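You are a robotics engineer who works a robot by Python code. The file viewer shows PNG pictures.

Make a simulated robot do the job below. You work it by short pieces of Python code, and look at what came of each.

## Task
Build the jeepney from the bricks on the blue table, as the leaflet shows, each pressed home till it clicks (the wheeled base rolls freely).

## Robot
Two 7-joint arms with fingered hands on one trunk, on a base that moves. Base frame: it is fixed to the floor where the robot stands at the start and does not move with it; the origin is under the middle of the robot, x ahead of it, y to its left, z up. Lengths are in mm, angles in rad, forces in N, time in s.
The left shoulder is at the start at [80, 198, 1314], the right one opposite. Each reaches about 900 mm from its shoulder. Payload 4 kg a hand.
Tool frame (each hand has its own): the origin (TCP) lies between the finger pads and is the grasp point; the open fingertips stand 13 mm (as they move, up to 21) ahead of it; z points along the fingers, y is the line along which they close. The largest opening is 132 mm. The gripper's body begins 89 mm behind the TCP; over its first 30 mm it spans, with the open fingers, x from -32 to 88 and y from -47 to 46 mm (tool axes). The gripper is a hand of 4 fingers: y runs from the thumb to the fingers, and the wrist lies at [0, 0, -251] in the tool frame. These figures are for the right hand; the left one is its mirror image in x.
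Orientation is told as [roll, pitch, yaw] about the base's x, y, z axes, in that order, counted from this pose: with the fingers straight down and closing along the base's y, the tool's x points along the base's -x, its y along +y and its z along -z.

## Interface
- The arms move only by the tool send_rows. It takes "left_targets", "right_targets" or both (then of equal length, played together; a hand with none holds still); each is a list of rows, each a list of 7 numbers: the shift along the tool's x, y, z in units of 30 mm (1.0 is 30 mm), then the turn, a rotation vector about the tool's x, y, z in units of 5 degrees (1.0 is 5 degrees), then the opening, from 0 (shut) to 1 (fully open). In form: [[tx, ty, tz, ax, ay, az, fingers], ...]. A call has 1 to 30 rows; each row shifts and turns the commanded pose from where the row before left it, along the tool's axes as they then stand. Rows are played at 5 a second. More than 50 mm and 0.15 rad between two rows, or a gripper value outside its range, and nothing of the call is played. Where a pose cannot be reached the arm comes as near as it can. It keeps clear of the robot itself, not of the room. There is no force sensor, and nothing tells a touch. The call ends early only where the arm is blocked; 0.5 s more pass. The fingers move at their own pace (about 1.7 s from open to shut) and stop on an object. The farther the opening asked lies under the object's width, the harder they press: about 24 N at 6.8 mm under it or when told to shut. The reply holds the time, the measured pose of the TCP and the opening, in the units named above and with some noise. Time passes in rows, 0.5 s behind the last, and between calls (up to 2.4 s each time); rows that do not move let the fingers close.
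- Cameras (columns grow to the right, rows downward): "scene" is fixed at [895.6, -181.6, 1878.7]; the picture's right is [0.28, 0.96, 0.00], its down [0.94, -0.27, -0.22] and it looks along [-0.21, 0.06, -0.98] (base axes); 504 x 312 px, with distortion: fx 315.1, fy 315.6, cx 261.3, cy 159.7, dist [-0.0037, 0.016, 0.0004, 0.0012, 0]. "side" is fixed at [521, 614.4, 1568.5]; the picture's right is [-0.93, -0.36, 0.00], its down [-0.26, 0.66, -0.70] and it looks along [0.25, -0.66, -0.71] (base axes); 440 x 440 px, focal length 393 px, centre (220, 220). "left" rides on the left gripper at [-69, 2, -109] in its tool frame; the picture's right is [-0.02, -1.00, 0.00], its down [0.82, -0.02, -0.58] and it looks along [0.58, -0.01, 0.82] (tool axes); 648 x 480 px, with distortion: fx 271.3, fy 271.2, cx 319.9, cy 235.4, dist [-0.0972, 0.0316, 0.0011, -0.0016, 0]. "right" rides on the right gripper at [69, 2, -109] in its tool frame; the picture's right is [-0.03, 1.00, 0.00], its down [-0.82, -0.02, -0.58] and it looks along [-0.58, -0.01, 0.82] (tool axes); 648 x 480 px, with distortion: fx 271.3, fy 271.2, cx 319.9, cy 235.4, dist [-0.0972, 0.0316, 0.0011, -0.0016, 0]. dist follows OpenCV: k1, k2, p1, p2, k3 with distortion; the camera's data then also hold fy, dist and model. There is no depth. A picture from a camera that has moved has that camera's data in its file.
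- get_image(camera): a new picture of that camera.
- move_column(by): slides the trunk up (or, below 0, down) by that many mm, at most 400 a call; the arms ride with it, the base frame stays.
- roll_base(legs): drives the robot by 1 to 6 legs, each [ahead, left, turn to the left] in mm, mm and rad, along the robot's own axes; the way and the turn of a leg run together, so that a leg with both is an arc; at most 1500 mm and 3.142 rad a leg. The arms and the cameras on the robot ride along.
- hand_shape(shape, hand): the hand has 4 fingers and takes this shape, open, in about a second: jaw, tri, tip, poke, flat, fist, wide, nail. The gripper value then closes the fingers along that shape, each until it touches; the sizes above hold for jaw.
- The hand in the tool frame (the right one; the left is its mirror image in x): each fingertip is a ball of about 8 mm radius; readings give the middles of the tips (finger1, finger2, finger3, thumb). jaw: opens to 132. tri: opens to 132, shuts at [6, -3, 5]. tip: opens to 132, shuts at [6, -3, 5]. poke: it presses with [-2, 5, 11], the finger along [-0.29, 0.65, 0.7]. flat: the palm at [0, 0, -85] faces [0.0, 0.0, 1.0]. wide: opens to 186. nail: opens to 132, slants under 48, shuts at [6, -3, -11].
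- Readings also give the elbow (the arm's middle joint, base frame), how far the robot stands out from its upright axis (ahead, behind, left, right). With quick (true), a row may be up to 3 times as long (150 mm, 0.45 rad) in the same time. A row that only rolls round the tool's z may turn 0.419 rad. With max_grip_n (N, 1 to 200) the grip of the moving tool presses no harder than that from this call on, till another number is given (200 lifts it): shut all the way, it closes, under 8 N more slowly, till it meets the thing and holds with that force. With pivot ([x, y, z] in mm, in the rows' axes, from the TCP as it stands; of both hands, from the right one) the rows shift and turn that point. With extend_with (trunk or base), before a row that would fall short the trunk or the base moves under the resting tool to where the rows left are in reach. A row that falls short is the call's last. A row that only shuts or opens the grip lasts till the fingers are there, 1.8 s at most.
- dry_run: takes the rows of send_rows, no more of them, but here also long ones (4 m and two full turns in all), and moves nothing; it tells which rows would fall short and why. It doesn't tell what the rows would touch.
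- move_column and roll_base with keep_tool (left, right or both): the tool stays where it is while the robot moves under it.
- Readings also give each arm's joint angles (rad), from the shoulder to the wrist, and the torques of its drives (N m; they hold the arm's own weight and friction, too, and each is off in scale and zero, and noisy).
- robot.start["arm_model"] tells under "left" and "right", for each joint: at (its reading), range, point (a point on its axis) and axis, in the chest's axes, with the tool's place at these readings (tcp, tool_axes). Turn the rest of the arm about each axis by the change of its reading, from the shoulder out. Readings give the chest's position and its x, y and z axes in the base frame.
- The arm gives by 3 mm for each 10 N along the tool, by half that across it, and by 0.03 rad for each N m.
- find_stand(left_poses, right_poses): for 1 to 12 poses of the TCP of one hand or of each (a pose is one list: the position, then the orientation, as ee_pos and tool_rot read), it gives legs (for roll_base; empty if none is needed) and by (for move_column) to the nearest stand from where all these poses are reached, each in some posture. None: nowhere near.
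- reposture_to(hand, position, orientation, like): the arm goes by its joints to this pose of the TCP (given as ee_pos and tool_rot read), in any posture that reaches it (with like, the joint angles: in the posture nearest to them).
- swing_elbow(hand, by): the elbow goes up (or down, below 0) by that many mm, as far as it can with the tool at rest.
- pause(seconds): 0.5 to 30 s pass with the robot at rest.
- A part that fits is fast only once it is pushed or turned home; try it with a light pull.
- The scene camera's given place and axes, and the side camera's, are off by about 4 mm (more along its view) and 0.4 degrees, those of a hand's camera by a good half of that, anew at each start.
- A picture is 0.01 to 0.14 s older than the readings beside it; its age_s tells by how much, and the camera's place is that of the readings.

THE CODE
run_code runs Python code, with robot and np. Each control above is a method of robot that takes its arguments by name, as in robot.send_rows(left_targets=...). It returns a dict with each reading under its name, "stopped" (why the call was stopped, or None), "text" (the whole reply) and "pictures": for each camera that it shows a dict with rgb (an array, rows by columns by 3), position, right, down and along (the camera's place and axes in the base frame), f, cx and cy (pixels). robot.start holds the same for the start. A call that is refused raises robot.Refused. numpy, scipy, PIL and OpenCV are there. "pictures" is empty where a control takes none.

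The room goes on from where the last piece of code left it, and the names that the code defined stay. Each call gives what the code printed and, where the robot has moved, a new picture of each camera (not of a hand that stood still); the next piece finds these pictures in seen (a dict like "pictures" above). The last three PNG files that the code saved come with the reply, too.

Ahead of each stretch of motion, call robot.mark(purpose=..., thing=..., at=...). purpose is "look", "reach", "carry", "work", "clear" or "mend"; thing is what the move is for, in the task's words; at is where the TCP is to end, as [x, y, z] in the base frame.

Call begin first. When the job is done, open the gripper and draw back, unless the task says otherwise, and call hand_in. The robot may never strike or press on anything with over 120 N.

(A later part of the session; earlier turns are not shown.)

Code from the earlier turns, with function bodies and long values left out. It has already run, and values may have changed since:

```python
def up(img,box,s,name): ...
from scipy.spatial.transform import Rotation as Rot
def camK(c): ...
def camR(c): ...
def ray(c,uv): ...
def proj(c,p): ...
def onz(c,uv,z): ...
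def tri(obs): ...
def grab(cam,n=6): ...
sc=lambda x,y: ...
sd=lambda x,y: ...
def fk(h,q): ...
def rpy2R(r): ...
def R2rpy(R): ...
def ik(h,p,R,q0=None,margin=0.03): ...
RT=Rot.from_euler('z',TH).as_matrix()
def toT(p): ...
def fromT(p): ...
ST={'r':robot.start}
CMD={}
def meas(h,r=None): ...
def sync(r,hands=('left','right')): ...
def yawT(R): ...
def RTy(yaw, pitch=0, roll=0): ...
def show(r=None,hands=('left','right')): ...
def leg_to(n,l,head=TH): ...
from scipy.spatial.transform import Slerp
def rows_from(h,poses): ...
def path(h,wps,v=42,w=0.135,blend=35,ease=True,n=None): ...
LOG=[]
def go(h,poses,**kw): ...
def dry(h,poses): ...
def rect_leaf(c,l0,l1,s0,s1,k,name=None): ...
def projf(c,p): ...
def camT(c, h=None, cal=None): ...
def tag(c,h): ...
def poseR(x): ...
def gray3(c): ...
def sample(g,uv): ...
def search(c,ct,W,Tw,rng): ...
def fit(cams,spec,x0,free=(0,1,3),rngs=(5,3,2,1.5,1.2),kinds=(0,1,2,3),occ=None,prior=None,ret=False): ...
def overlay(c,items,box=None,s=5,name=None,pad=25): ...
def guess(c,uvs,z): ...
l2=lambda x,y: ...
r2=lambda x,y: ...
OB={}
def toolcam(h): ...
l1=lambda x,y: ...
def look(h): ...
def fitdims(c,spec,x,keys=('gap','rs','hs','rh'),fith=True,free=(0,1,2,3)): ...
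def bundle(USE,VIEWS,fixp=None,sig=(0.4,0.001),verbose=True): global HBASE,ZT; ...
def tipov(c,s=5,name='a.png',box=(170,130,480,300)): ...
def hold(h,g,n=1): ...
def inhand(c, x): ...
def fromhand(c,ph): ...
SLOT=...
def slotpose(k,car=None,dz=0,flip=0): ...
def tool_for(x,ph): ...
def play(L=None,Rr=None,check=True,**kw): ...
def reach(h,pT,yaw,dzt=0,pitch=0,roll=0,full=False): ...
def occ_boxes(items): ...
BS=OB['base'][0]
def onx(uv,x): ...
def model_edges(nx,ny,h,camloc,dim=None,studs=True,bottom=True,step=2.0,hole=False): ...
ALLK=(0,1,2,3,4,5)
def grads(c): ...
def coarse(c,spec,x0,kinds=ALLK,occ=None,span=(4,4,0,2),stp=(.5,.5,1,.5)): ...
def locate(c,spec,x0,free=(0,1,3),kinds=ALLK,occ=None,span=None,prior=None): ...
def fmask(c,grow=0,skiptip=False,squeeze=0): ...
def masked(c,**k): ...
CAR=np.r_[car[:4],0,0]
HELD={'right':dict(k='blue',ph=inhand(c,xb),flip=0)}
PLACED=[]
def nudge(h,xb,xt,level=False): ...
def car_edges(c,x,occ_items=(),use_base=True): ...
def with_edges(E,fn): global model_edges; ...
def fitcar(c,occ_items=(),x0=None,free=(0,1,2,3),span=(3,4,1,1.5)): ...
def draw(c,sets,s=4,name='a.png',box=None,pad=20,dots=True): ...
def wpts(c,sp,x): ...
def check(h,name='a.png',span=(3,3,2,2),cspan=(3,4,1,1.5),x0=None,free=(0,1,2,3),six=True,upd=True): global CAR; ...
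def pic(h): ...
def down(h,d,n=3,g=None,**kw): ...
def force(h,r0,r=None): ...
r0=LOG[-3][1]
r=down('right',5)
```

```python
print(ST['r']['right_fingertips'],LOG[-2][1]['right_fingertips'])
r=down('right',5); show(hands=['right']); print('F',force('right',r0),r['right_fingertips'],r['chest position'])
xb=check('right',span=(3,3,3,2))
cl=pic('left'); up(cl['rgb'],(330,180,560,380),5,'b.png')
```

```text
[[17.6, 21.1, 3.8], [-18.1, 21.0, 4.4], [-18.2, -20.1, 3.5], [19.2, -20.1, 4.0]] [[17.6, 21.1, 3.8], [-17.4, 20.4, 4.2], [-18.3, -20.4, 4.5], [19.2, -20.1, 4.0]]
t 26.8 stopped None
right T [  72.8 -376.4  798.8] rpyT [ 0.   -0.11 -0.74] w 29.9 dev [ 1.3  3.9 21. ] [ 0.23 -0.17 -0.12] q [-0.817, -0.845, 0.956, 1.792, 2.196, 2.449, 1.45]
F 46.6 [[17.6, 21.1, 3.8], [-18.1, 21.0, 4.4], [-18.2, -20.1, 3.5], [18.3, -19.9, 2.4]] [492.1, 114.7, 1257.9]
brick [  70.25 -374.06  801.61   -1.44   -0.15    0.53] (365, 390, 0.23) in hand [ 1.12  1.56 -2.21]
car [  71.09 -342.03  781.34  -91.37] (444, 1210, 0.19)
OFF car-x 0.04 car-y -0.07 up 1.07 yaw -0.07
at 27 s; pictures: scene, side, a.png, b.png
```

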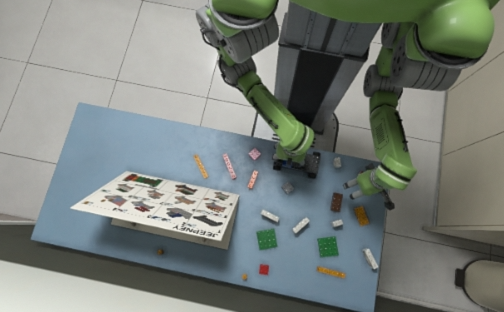

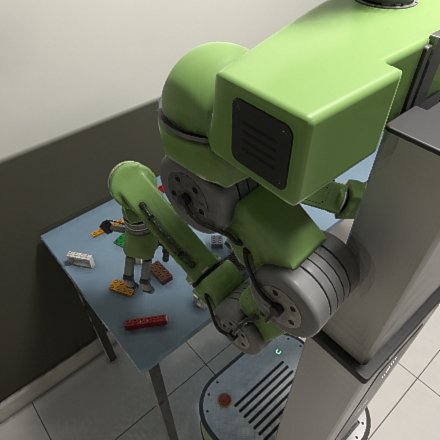

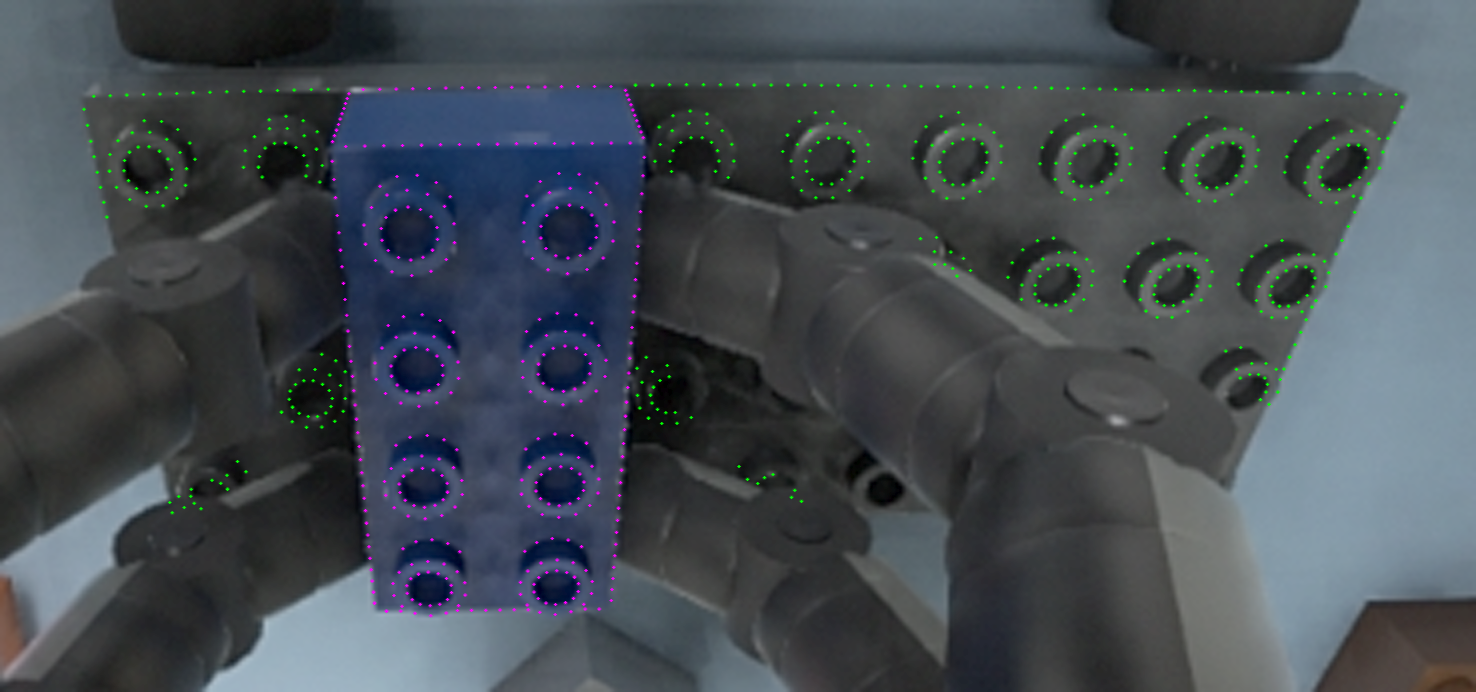

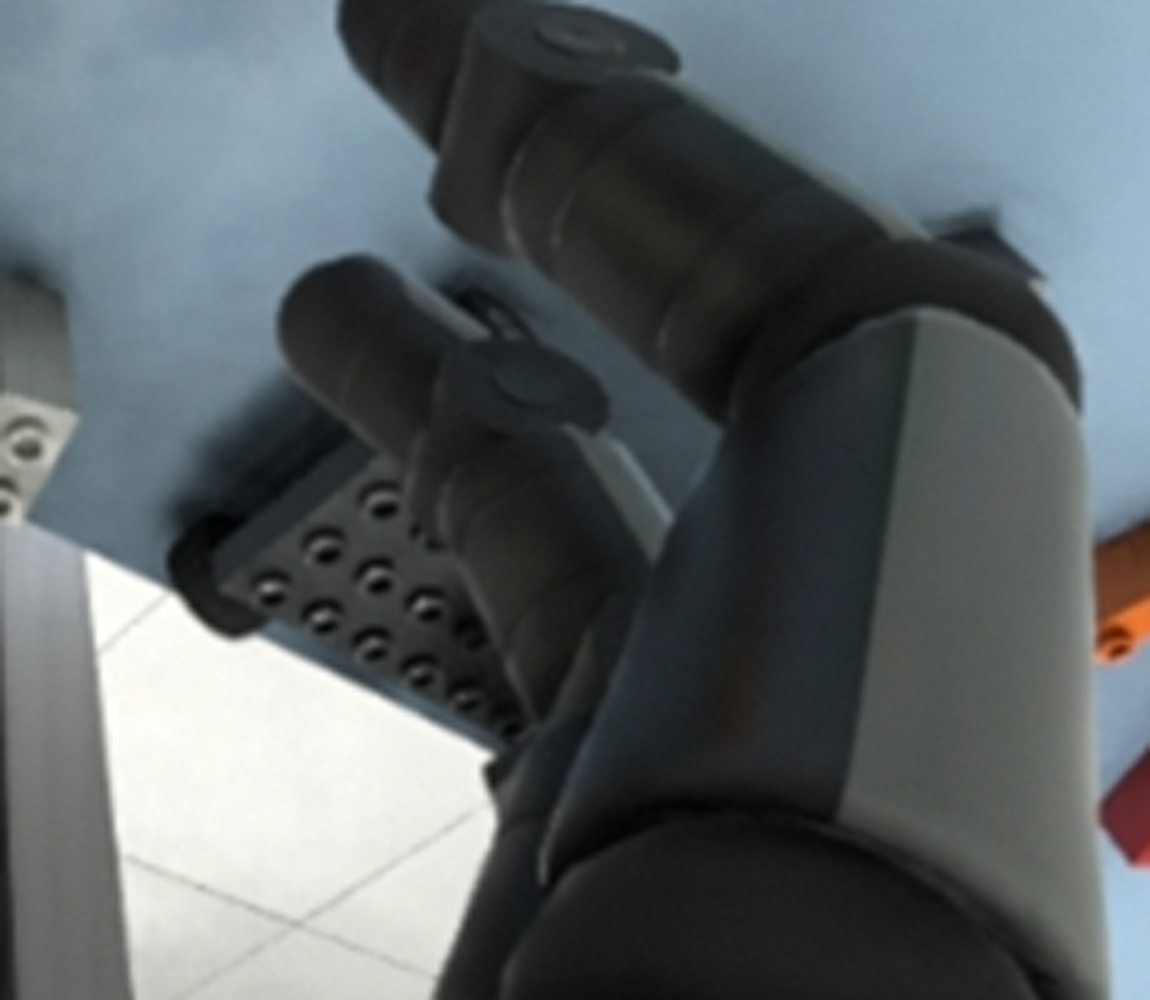

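```python
p,R,g=CMD['right']
robot.mark(purpose='clear',thing='blue 2x4 brick',at=(p+[0,0,55]).tolist())
ps=[(p+[0,0,10],R,0),(p+[0,0,19],R,0),(p+[0,0,19],R,44/132),(p+[0,0,30],R,44/132),(p+[0,0,46],R,44/132),(p+[0,0,52],R,44/132)]
r=go('right',ps); show(hands=['right'])
def seat(h,k,name='a.png',flip=0,c=None,dz=0.5,upd=True,six=True,dots=True):
    global CAR
    c=c or pic(h); cB=masked(c,grow=1); sp=SLOT[k][0]; was=k in PLACED
    if was: PLACED.remove(k)
    try:
        car,qc,E=fitcar(cB,[(sp,slotpose(k,dz=1.5))])
        others=[(SLOT[j][0],slotpose(j,car)) for j in PLACED if SLOT[j][3]>=SLOT[k][3]]
        oc=occ_boxes(others) if others else None
        xb,q=locate(cB,sp,slotpose(k,car,dz=dz),free=(0,1,2,3) if sp[0] else (0,1,2),span=(1.5,1.5,3,1 if sp[0] else 0),occ=oc)
        x1,q1=fit([cB],sp,np.r_[slotpose(k,car)[:2],xb[2],slotpose(k,car)[3:]],free=(2,),kinds=ALLK,rngs=(1.5,1,1),occ=oc)
        if six and sp[0]: xb,q=fit([cB],sp,xb,free=range(6),kinds=ALLK,rngs=(1,1,1),prior={4:.2,5:.2},occ=oc)
        xt=slotpose(k,car); d=poseR(car).T@(xb[:3]-xt[:3])
        print('car',car[:4],qc,'|',k,'OFF car-x %.2f car-y %.2f up %.2f yaw %.2f tilt %.2f %.2f'%(*d,(xb[3]-xt[3]+180)%360-180,xb[4],xb[5]),q,'| up if centred %.2f'%(x1[2]-xt[2]),q1)
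        if upd: CAR=car
        if name: draw(cB,[wpts(c,sp,xb),E[0]@poseR(car).T+car[:3]],name=name,dots=dots)
    finally:
        if was: PLACED.append(k)
    return c
c=seat('right','blue'); up(c['rgb'],(250,110,400,260),8,'b.png')
```

```text
t 29.3 stopped None
right T [  72.  -379.   829.2] rpyT [-0.23  0.17 -0.74] w 45.1 dev [ 0.5  1.3 -0.6] [ 0.    0.11 -0.12] q [-0.815, -0.93, 1.1, 1.792, 2.094, 2.578, 1.349]
car [  71.56 -340.14  779.85  -91.3 ] (711, 1228, 0.18) | blue OFF car-x -0.02 car-y 0.05 up 0.81 yaw -0.01 tilt -0.05 0.44 (365, 392, 0.2) | up if centred 0.91 (367, 393, 0.24)
at 29 s; pictures: scene, right, side, a.png, b.png
```

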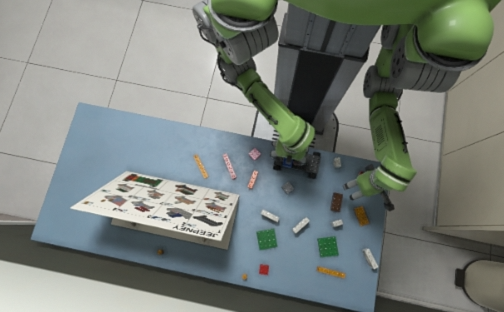

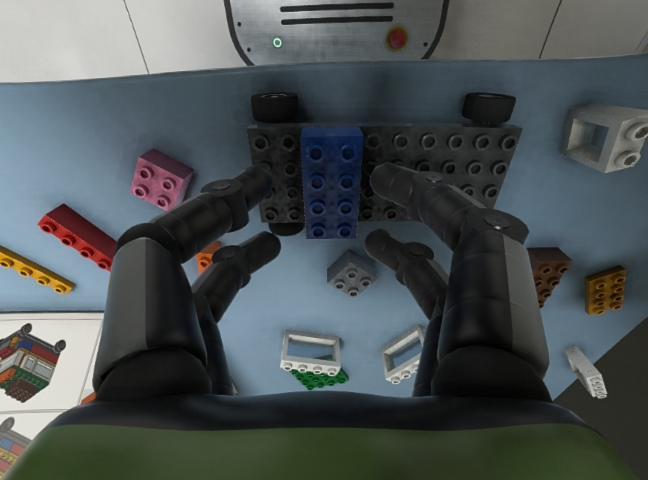

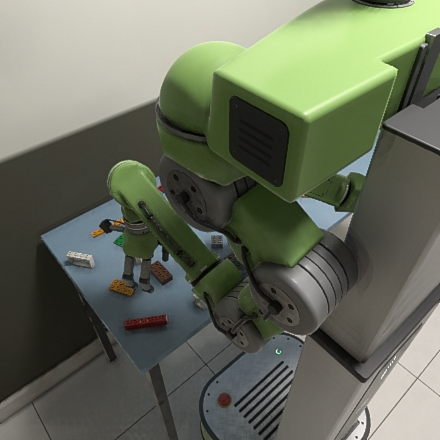

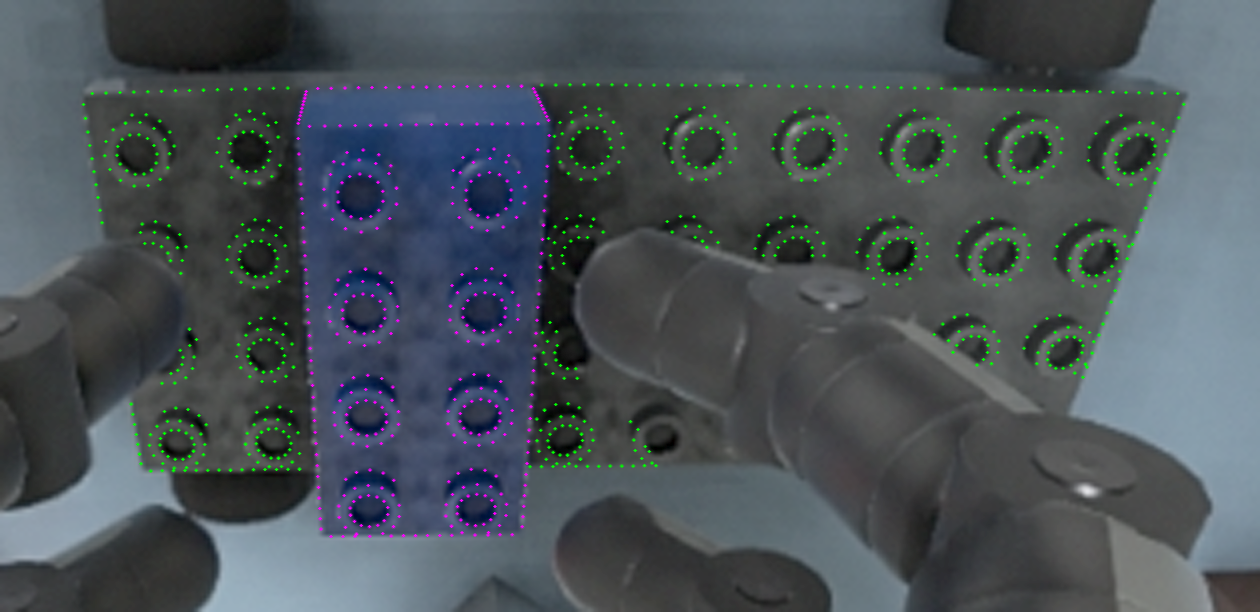

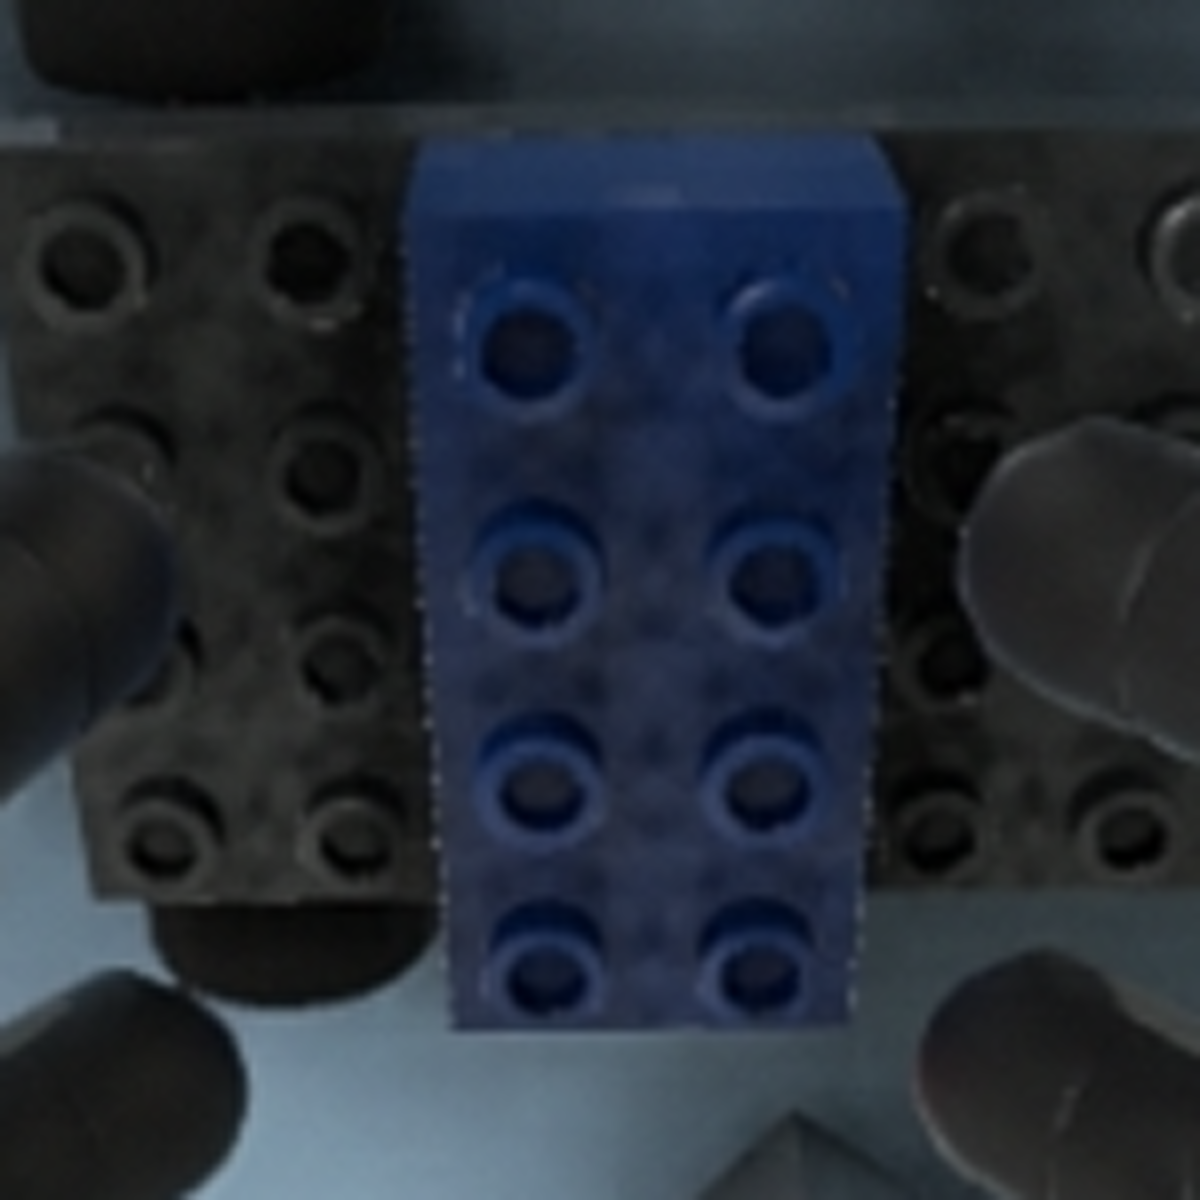

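```python
def tooldev(h):
    return toT(meas(h)[0])-toT(CMD[h][0])
xs=slotpose('blue'); c=pic('right'); dev=c['tcp']-toT(CMD['right'][0]); print(xs,dev)
tgt=np.r_[xs[:2]-dev[:2],xs[2]+18]
R=CMD['right'][1]
robot.mark(purpose='work',thing='blue 2x4 brick',at=fromT(tgt).tolist())
r0=ST['r']
ps=[(fromT(tgt+[0,0,8]),R,0),(fromT(tgt+[0,0,6]),R,0),(fromT(tgt+[0,0,3]),R,0)]+[(fromT(tgt-[0,0,d]),R,0) for d in (2,8,14,20,24)]
r=go('right',ps); show(hands=['right']); print('F',force('right',r0),r['right_fingertips'])
c=seat('right','blue')
```

```text
[  70.83 -372.13  799.05   -1.3     0.      0.  ] [-0.35  2.08 -1.33]
t 31.4 stopped None
right T [  72.  -367.5  813.2] rpyT [ 0.63 -0.63 -0.86] w 17.4 dev [ 0.8  6.7 20.2] [ 0.85 -0.7  -0.23] q [-0.836, -0.848, 0.988, 1.805, 2.152, 2.506, 1.429]
F 47.0 [[18.2, 16.6, 6.0], [-17.3, 15.6, 6.0], [-17.6, -20.7, 5.6], [17.7, -16.4, 4.9]]
car [  72.62 -337.7   780.94  -91.14] (463, 1182, 0.18) | blue OFF car-x -0.10 car-y -0.12 up 0.36 yaw -0.11 tilt -0.27 0.40 (280, 390, 0.21) | up if centred 0.14 (279, 390, 0.24)
at 32 s; pictures: scene, right, side, a.png
```

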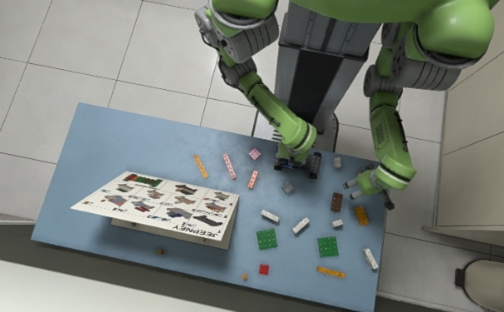

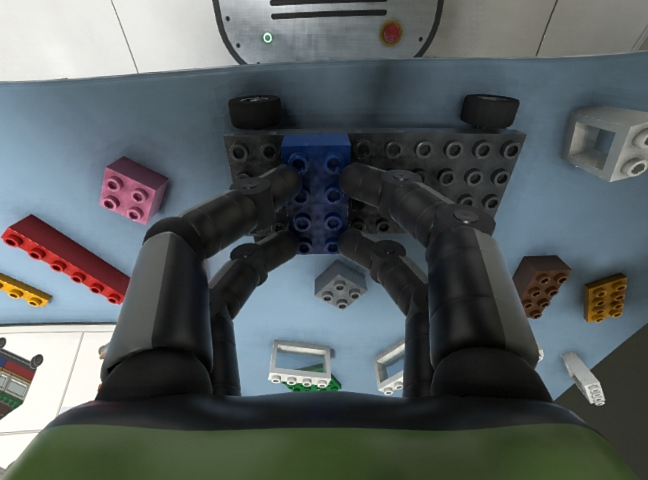

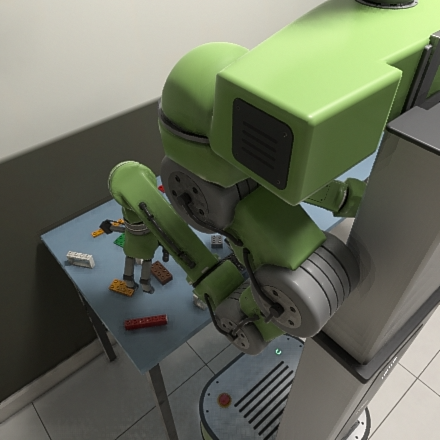

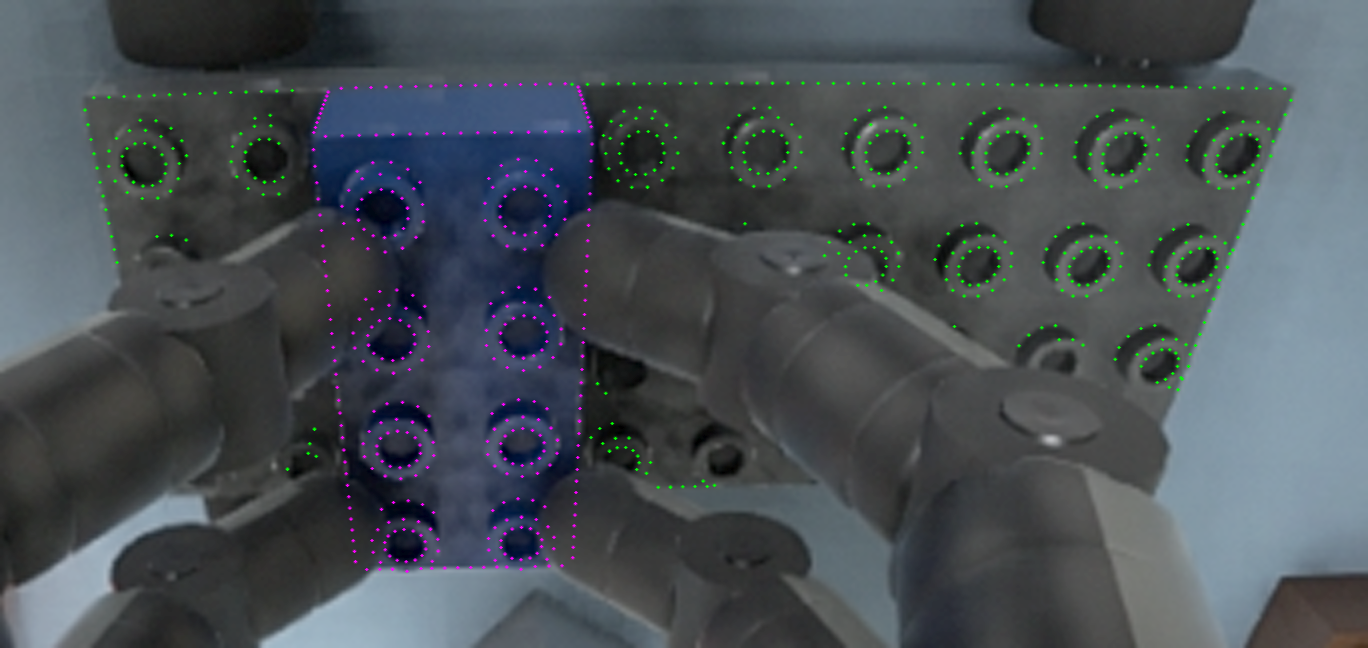

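```python
PLACED.append('blue')
p,R,g=CMD['right']; xg=OB['grey'][1]
robot.mark(purpose='reach',thing='grey 2x2 brick',at=fromT([xg[0],xg[1],770]).tolist())
ps=[(p+[0,0,12],R,20/132),(p+[0,0,26],R,20/132)]
CMDs=list(CMD['right']); CMD['right']=list(ps[-1])
ps+=path('right',[(p+[0,0,50],R,30/132),(fromT([xg[0]-5,xg[1],822]),RTy(xg[3]+90),60/132)],blend=20); CMD['right']=CMDs
r=go('right',ps); show(hands=['right'])
r=robot.hand_shape(shape='tri',hand='right'); ST['r']=r; CMD['right'][2]=1.0; show(hands=['right']); print(r['right_fingertips'])
c=seat('right','blue',name='b.png')
c=look('right'); x,q=locate(c,*OB['grey'],free=(0,1,2,3)); print(x,q)
draw(c,[wpts(c,OB['grey'][0],x)],s=8,pad=30)
```

```text
t 34.3 stopped None
right T [ 167.6 -355.5  821.5] rpyT [-0.17  0.29 50.76] w 59.3 dev [ 0.8  1.5 -0.5] [-0.33  0.05  0.09] q [-0.644, -0.71, 1.29, 1.318, 2.194, 2.447, 0.379]
t 35.2 stopped None
right T [ 167.6 -355.5  821.6] rpyT [-0.17  0.29 50.65] w 122.8 dev [ 0.8  1.5 -0.4] [-0.33  0.05 -0.02] q [-0.644, -0.71, 1.29, 1.321, 2.194, 2.447, 0.382]
[[18.7, 73.0, 5.3], [-17.5, 73.1, 4.5], [-18.4, -72.7, 5.5], [19.4, -72.8, 5.1]]
car [  71.92 -341.92  781.23  -90.93] (574, 1105, 0.2) | blue OFF car-x -0.10 car-y 0.13 up 0.41 yaw -0.05 tilt -0.13 0.03 (238, 433, 0.2) | up if centred 0.28 (237, 433, 0.3)
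[ 173.22 -355.03  768.81  -39.97    0.      0.  ] (181, 232, 0.16)
at 35 s; pictures: scene, right, side, b.png, a.png
```

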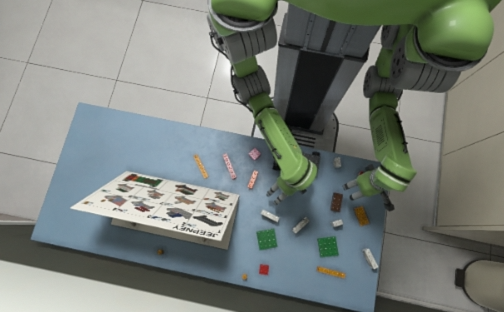

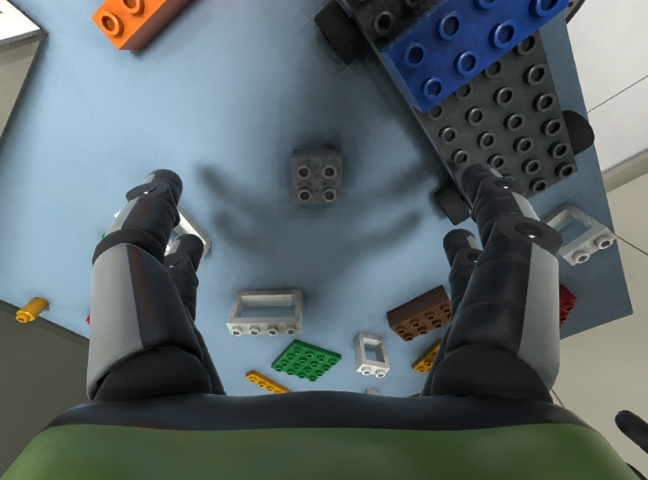

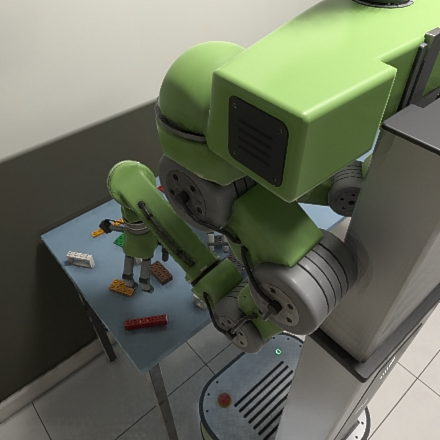

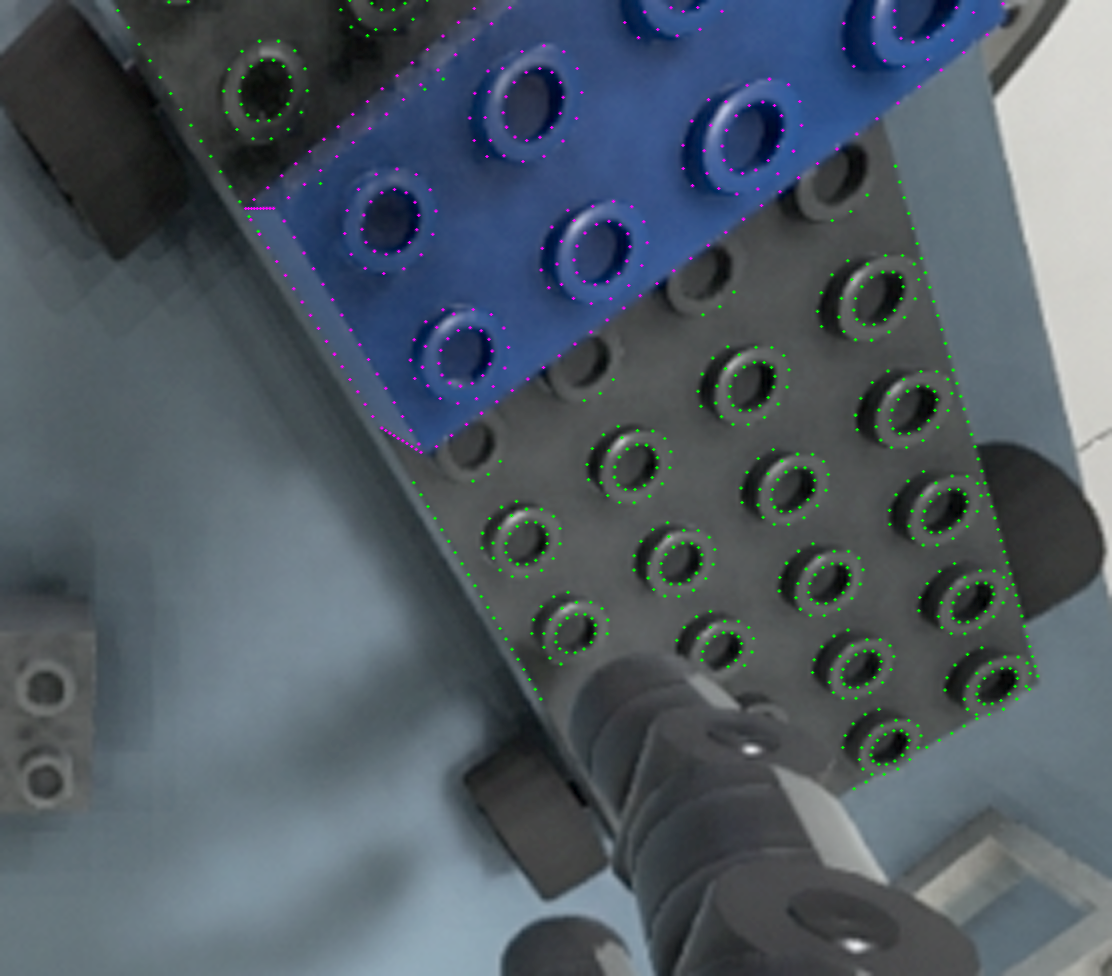

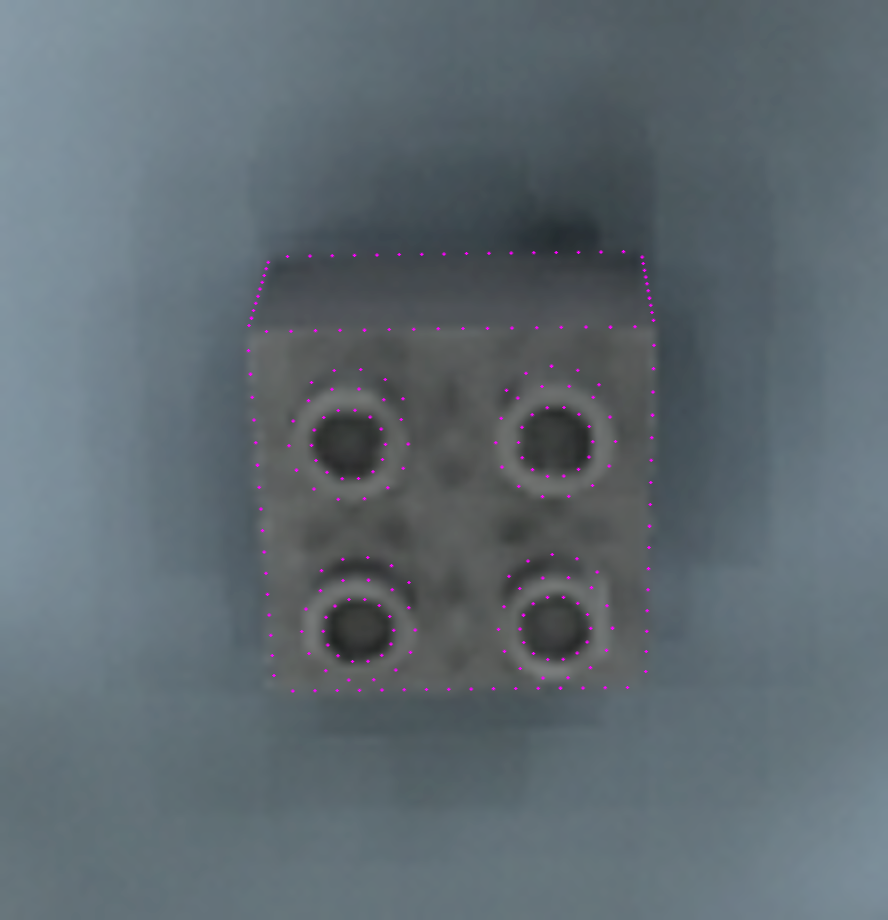

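```python
OB['grey'][1]=x; xg=x
ps=path('right',[(fromT([xg[0]-1,xg[1]-1,800]),RTy(xg[3]+90),50/132)],n=6)
ps=[(p,R,50/132) for p,R,g in ps]
r=go('right',ps); show(hands=['right']); print(r['right_fingertips'])
c=pic('right')
```

```text
t 37.0 stopped None
right T [ 174.1 -354.   800.3] rpyT [-0.06  0.23 50.19] w 54.9 dev [1.9 2.  0.3] [-0.21  0.1   0.16] q [-0.634, -0.658, 1.201, 1.316, 2.248, 2.372, 0.433]
[[18.6, 31.4, 5.0], [-18.3, 30.6, 5.3], [-17.7, -32.1, 4.7], [18.6, -38.8, 5.0]]
at 37 s; pictures: scene, right, side
```

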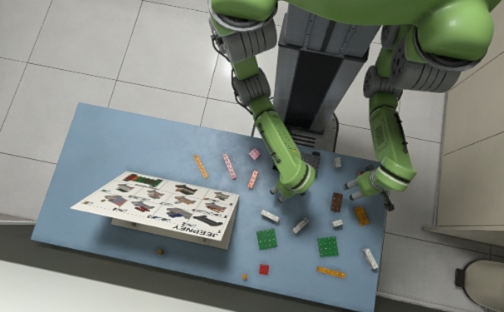

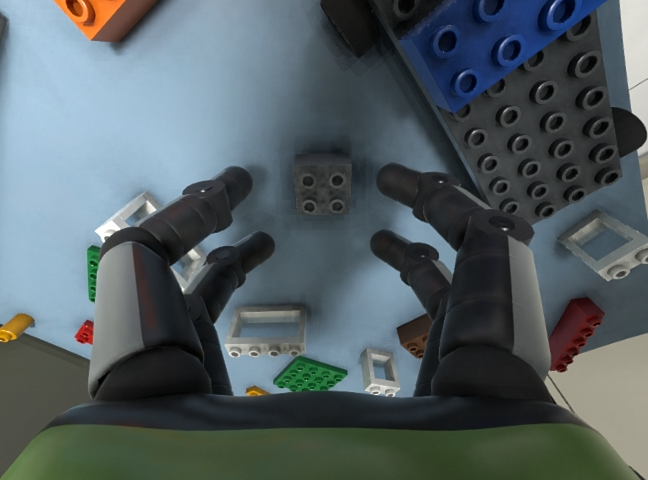

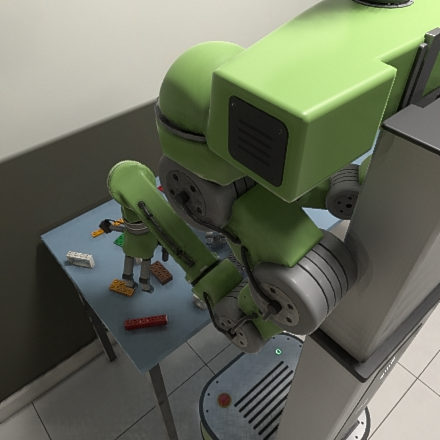

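```python
c['shape']='jaw'
_pic=pic
def pic(h):
    c=_pic(h); c['shape']='jaw'; return c
c=look('right'); x,q=locate(c,*OB['grey'],free=(0,1,2,3)); print(x,q,c['tcp'])
def grasp_cmd(h,c,x,off,yaw):
    """command pose that puts the brick's top middle at off (tool axes), corrected by the present tracking error"""
    Rt=RT.T@RTy(yaw); want=x[:3]-Rt@np.array(off,float)
    return CMD[h][0]+RT@(want-c['tcp']), RT@Rt@c['Rt'].T@RT.T@CMD[h][1]
p,R=grasp_cmd('right',c,x,[-18,0,1.0],x[3]+90); print(toT(p),yawT(R))
robot.mark(purpose='reach',thing='grey 2x2 brick',at=p.tolist())
ps=path('right',[(p+[0,0,16],R,44/132),(p,R,44/132)],v=16,blend=10)
r=go('right',ps+[(p,R,22/132)]); show(hands=['right']); print(r['right_fingertips'])
c=pic('right'); xb,q=locate(masked(c,skiptip=True),OB['grey'][0],x,free=(0,1,2,3)); print(xb,q,inhand(c,xb)[0])
draw(c,[wpts(c,OB['grey'][0],xb)],s=6,pad=60)
```

```text
[ 171.67 -354.77  767.72  -40.17    0.      0.  ] (185, 232, 0.18) [ 172.83 -355.36  799.81]
[ 159.45 -369.19  768.91] [ 0.08 -0.33 49.76]
t 39.7 stopped None
right T [ 162.4 -366.3  769.5] rpyT [ 0.06 -0.46 49.62] w 22.5 dev [3.  2.9 0.6] [ 0.09 -0.1  -0.14] q [-0.62, -0.686, 1.087, 1.398, 2.339, 2.246, 0.513]
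[[17.9, 17.7, 4.9], [-18.2, 21.7, 6.5], [-18.4, -22.4, 5.2], [18.4, -19.3, 4.9]]
[ 172.08 -354.85  769.    -39.95    0.      0.  ] (192, 226, 0.2) [-16.87   0.83   0.62]
at 40 s; pictures: scene, right, side, a.png
```

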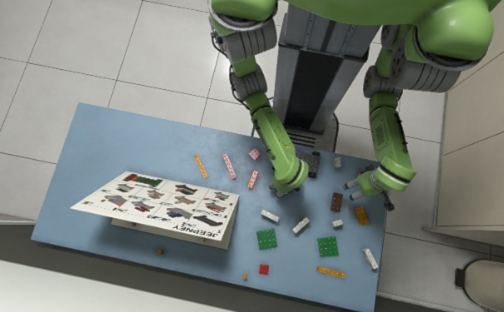

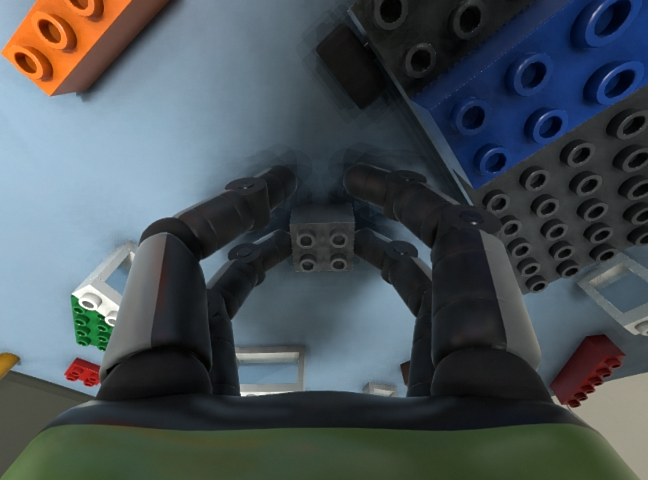

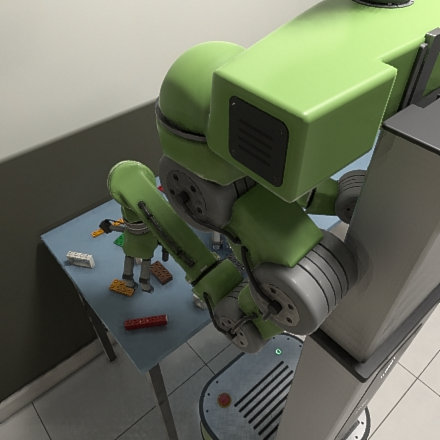

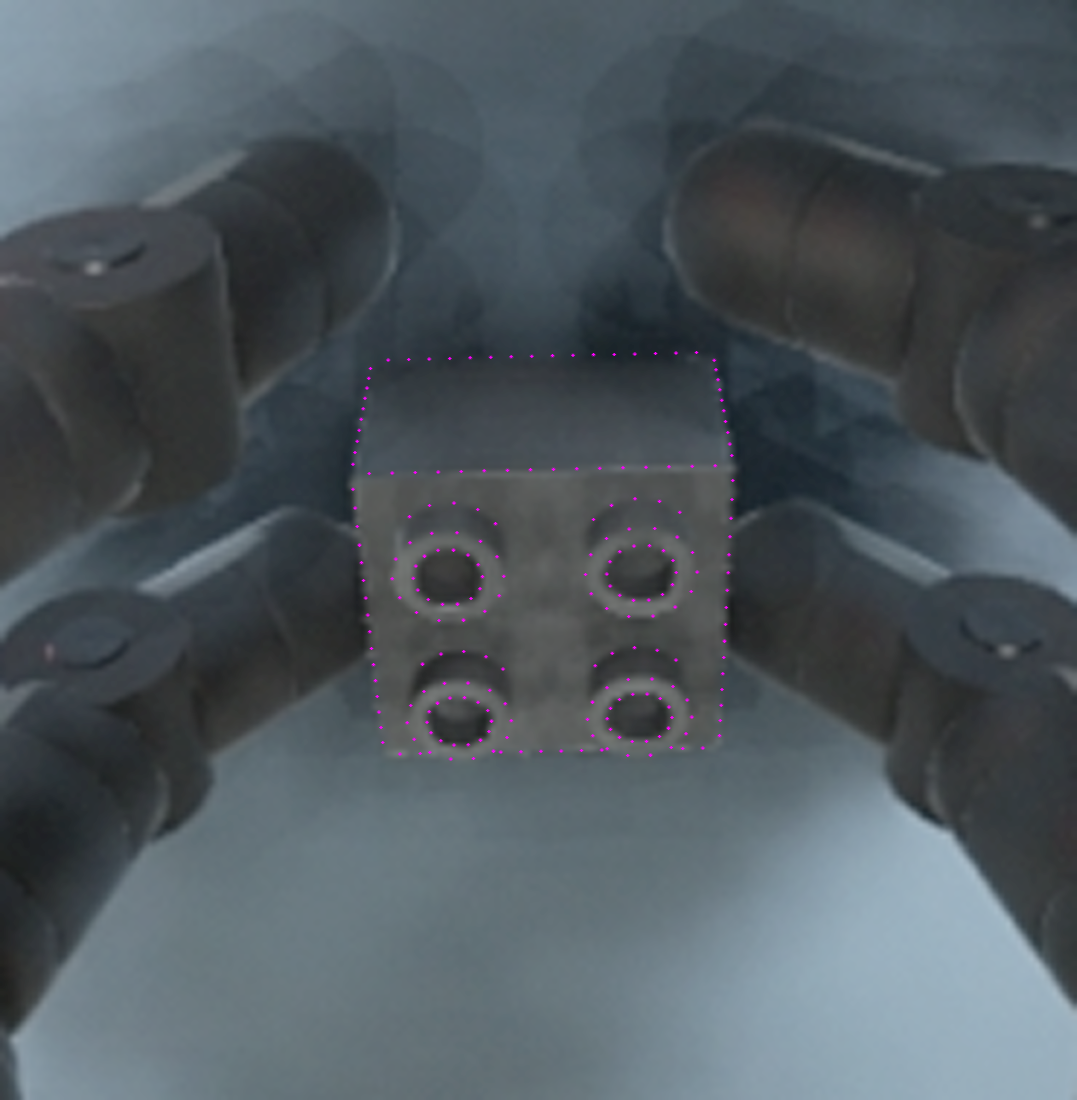

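```python
def take(h,k,c,xb,toolyaw):
    ph=inhand(c,xb); best=None
    for fl in ((0,90,180,270) if SLOT[k][0][0]==SLOT[k][0][1] else (0,180)):
        p,R=tool_for(slotpose(k,flip=fl),ph); e=abs((yawT(R)[2]-toolyaw+180)%360-180)
        if best is None or e<best[0]: best=(e,fl)
    HELD[h]=dict(k=k,ph=ph,flip=best[1]); print('flip',best)
def target(h,dx=0,dy=0,dz=0):
    H=HELD[h]; x=slotpose(H['k'],flip=H['flip'],dz=dz); x[:3]+=poseR(CAR)@[dx,dy,0]; return x
DEV={'right':np.array([1.,1.5,-0.5]),'left':np.array([0.5,0,0])}
def carry(h,zt,dx=0,dy=0,dz=8,via=(),other=None,lift=None):
    p,R=tool_for(target(h,dx,dy,dz),HELD[h]['ph']); p=p-RT@DEV[h]; a=CMD[h][0]
    wps=[(np.r_[a[:2],lift or zt],None,None)]+[(fromT(v),None,None) for v in via]+[(np.r_[p[:2],max(zt,p[2]+22)],R,None),(p,R,None)]
    if via:
        sl=Slerp([0,len(via)+1],Rot.from_matrix([CMD[h][1],R]))
        for i in range(len(via)): wps[i+1]=(wps[i+1][0],sl(i+1).as_matrix(),None)
    ps=path(h,wps,blend=30); robot.mark(purpose='carry',thing=NAME[HELD[h]['k']],at=p.tolist())
    return ps
NAME={'grey':'grey 2x2 brick','blue':'blue 2x4 brick','redN':'red 1x6 brick','redF':'red 1x6 brick','lampN':'yellow round lamp','lampF':'yellow round lamp','y24':'yellow 2x4 plate','redplate':'red 2x2 plate','y16N':'yellow 1x6 plate','y16F':'yellow 1x6 plate','wind':'white windscreen','WN':'white long window','WF':'white long window','wN':'white short window','wF':'white short window','greenR':'green roof plate','greenF':'green roof plate','brown':'brown 2x4 brick','orange':'orange 1x4 brick'}
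take('right','grey',c,xb,90)
r=go('right',carry('right',838,dx=3.5,dz=8)); show(hands=['right'])
xb=check('right')
```

```text
flip (np.float64(1.15258963609989), 90)
t 42.1 stopped None
right T [  70.5 -426.7  809.2] rpyT [-0.34 -0.8  88.81] w 23.0 dev [ 0.2  1.1 -0.2] [ 0.32 -0.27 -0.04] q [-0.634, -1.11, 1.11, 1.859, 2.281, 2.342, -0.216]
brick [  70.99 -410.3   808.65   -1.21    0.87   -0.78] (213, 226, 0.24) in hand [-17.11   0.76   0.49]
car [  71.41 -342.15  780.41  -90.83] (919, 1235, 0.29)
OFF car-x 4.16 car-y 0.57 up 9.04 yaw -0.38
at 42 s; pictures: scene, right, side, a.png
```

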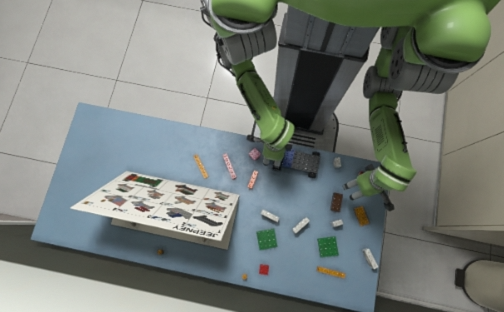

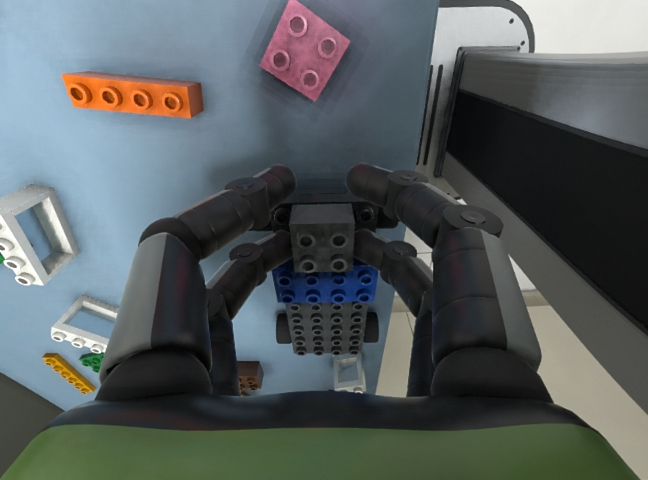

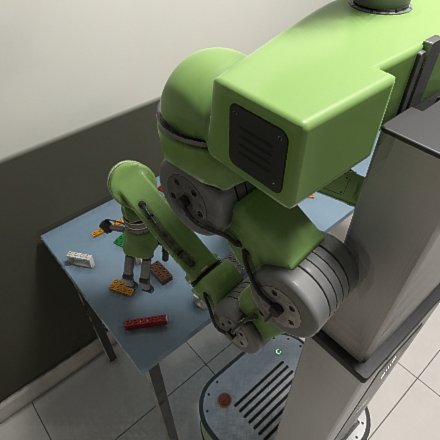

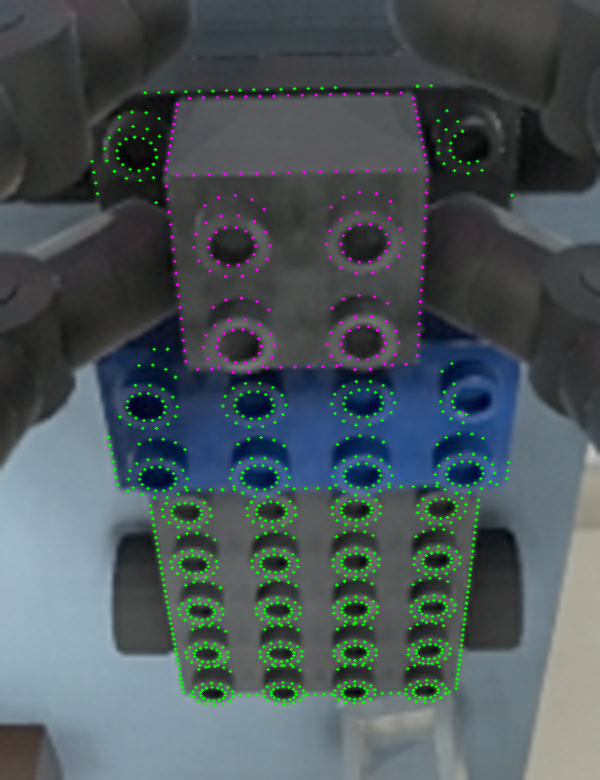

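```python
def fitcar(c,occ_items=(),x0=None,free=(0,1,2,3),span=(3,4,1.5,1.5)):
    x=np.array(CAR if x0 is None else x0,float); x[4:]=0
    E=car_edges(c,x,occ_items); x=with_edges(E,lambda:coarse(c,BS,x,span=span,stp=(.5,.5,.5,.5)))
    E=car_edges(c,x,occ_items); x,q=with_edges(E,lambda:fit([c],BS,x,free=range(6),kinds=ALLK,rngs=(1.5,1.25,1,1,1),prior={4:3,5:3}))
    return x,q,E
xb=check('right'); print(CAR)
c=HELD['right']['c']; cB=masked(c,grow=1.5,squeeze=2); E=car_edges(c,CAR,[(SLOT['grey'][0],xb)])
draw(cB,[wpts(c,SLOT['grey'][0],xb),E[0]@poseR(CAR).T+CAR[:3]],s=7,pad=8)
```

```text
brick [  70.99 -410.33  808.69   -1.22    0.9    -0.78] (212, 226, 0.25) in hand [-17.08   0.76   0.45]
car [  71.41 -342.28  780.51  -90.83] (913, 1223, 0.31)
OFF car-x 4.09 car-y 0.60 up 8.89 yaw -0.39
[  71.41 -342.28  780.51  -90.83    0.07   -0.08]
at 42 s; pictures: a.png
```

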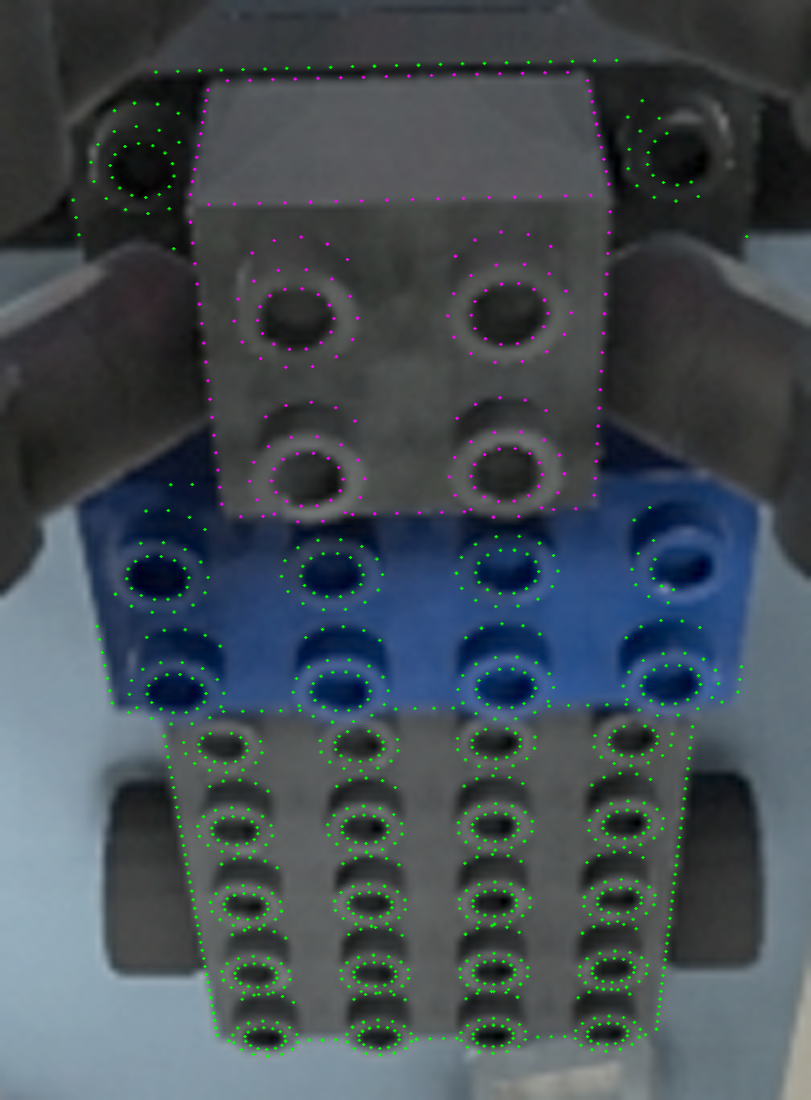

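```python
def approach(h,xb,dx=0,dy=0,dz=5.0,level=False,n=1):
    p,R=nudge(h,xb,target(h,dx,dy,dz),level=level); return go(h,path(h,[(p,R,None)],n=n,ease=False))
r=approach('right',xb,dx=0.3,dz=5.2,level=True,n=2); r0=r
xb=check('right')
```

```text
brick [  69.53 -406.3   806.02   -0.57   -0.51   -0.4 ] (211, 226, 0.18) in hand [-16.81   0.91   0.1 ]
car [  70.68 -341.89  780.71  -90.87] (917, 1250, 0.29)
OFF car-x 0.47 car-y -0.15 up 5.99 yaw 0.30
at 43 s; pictures: scene, right, side, a.png
```

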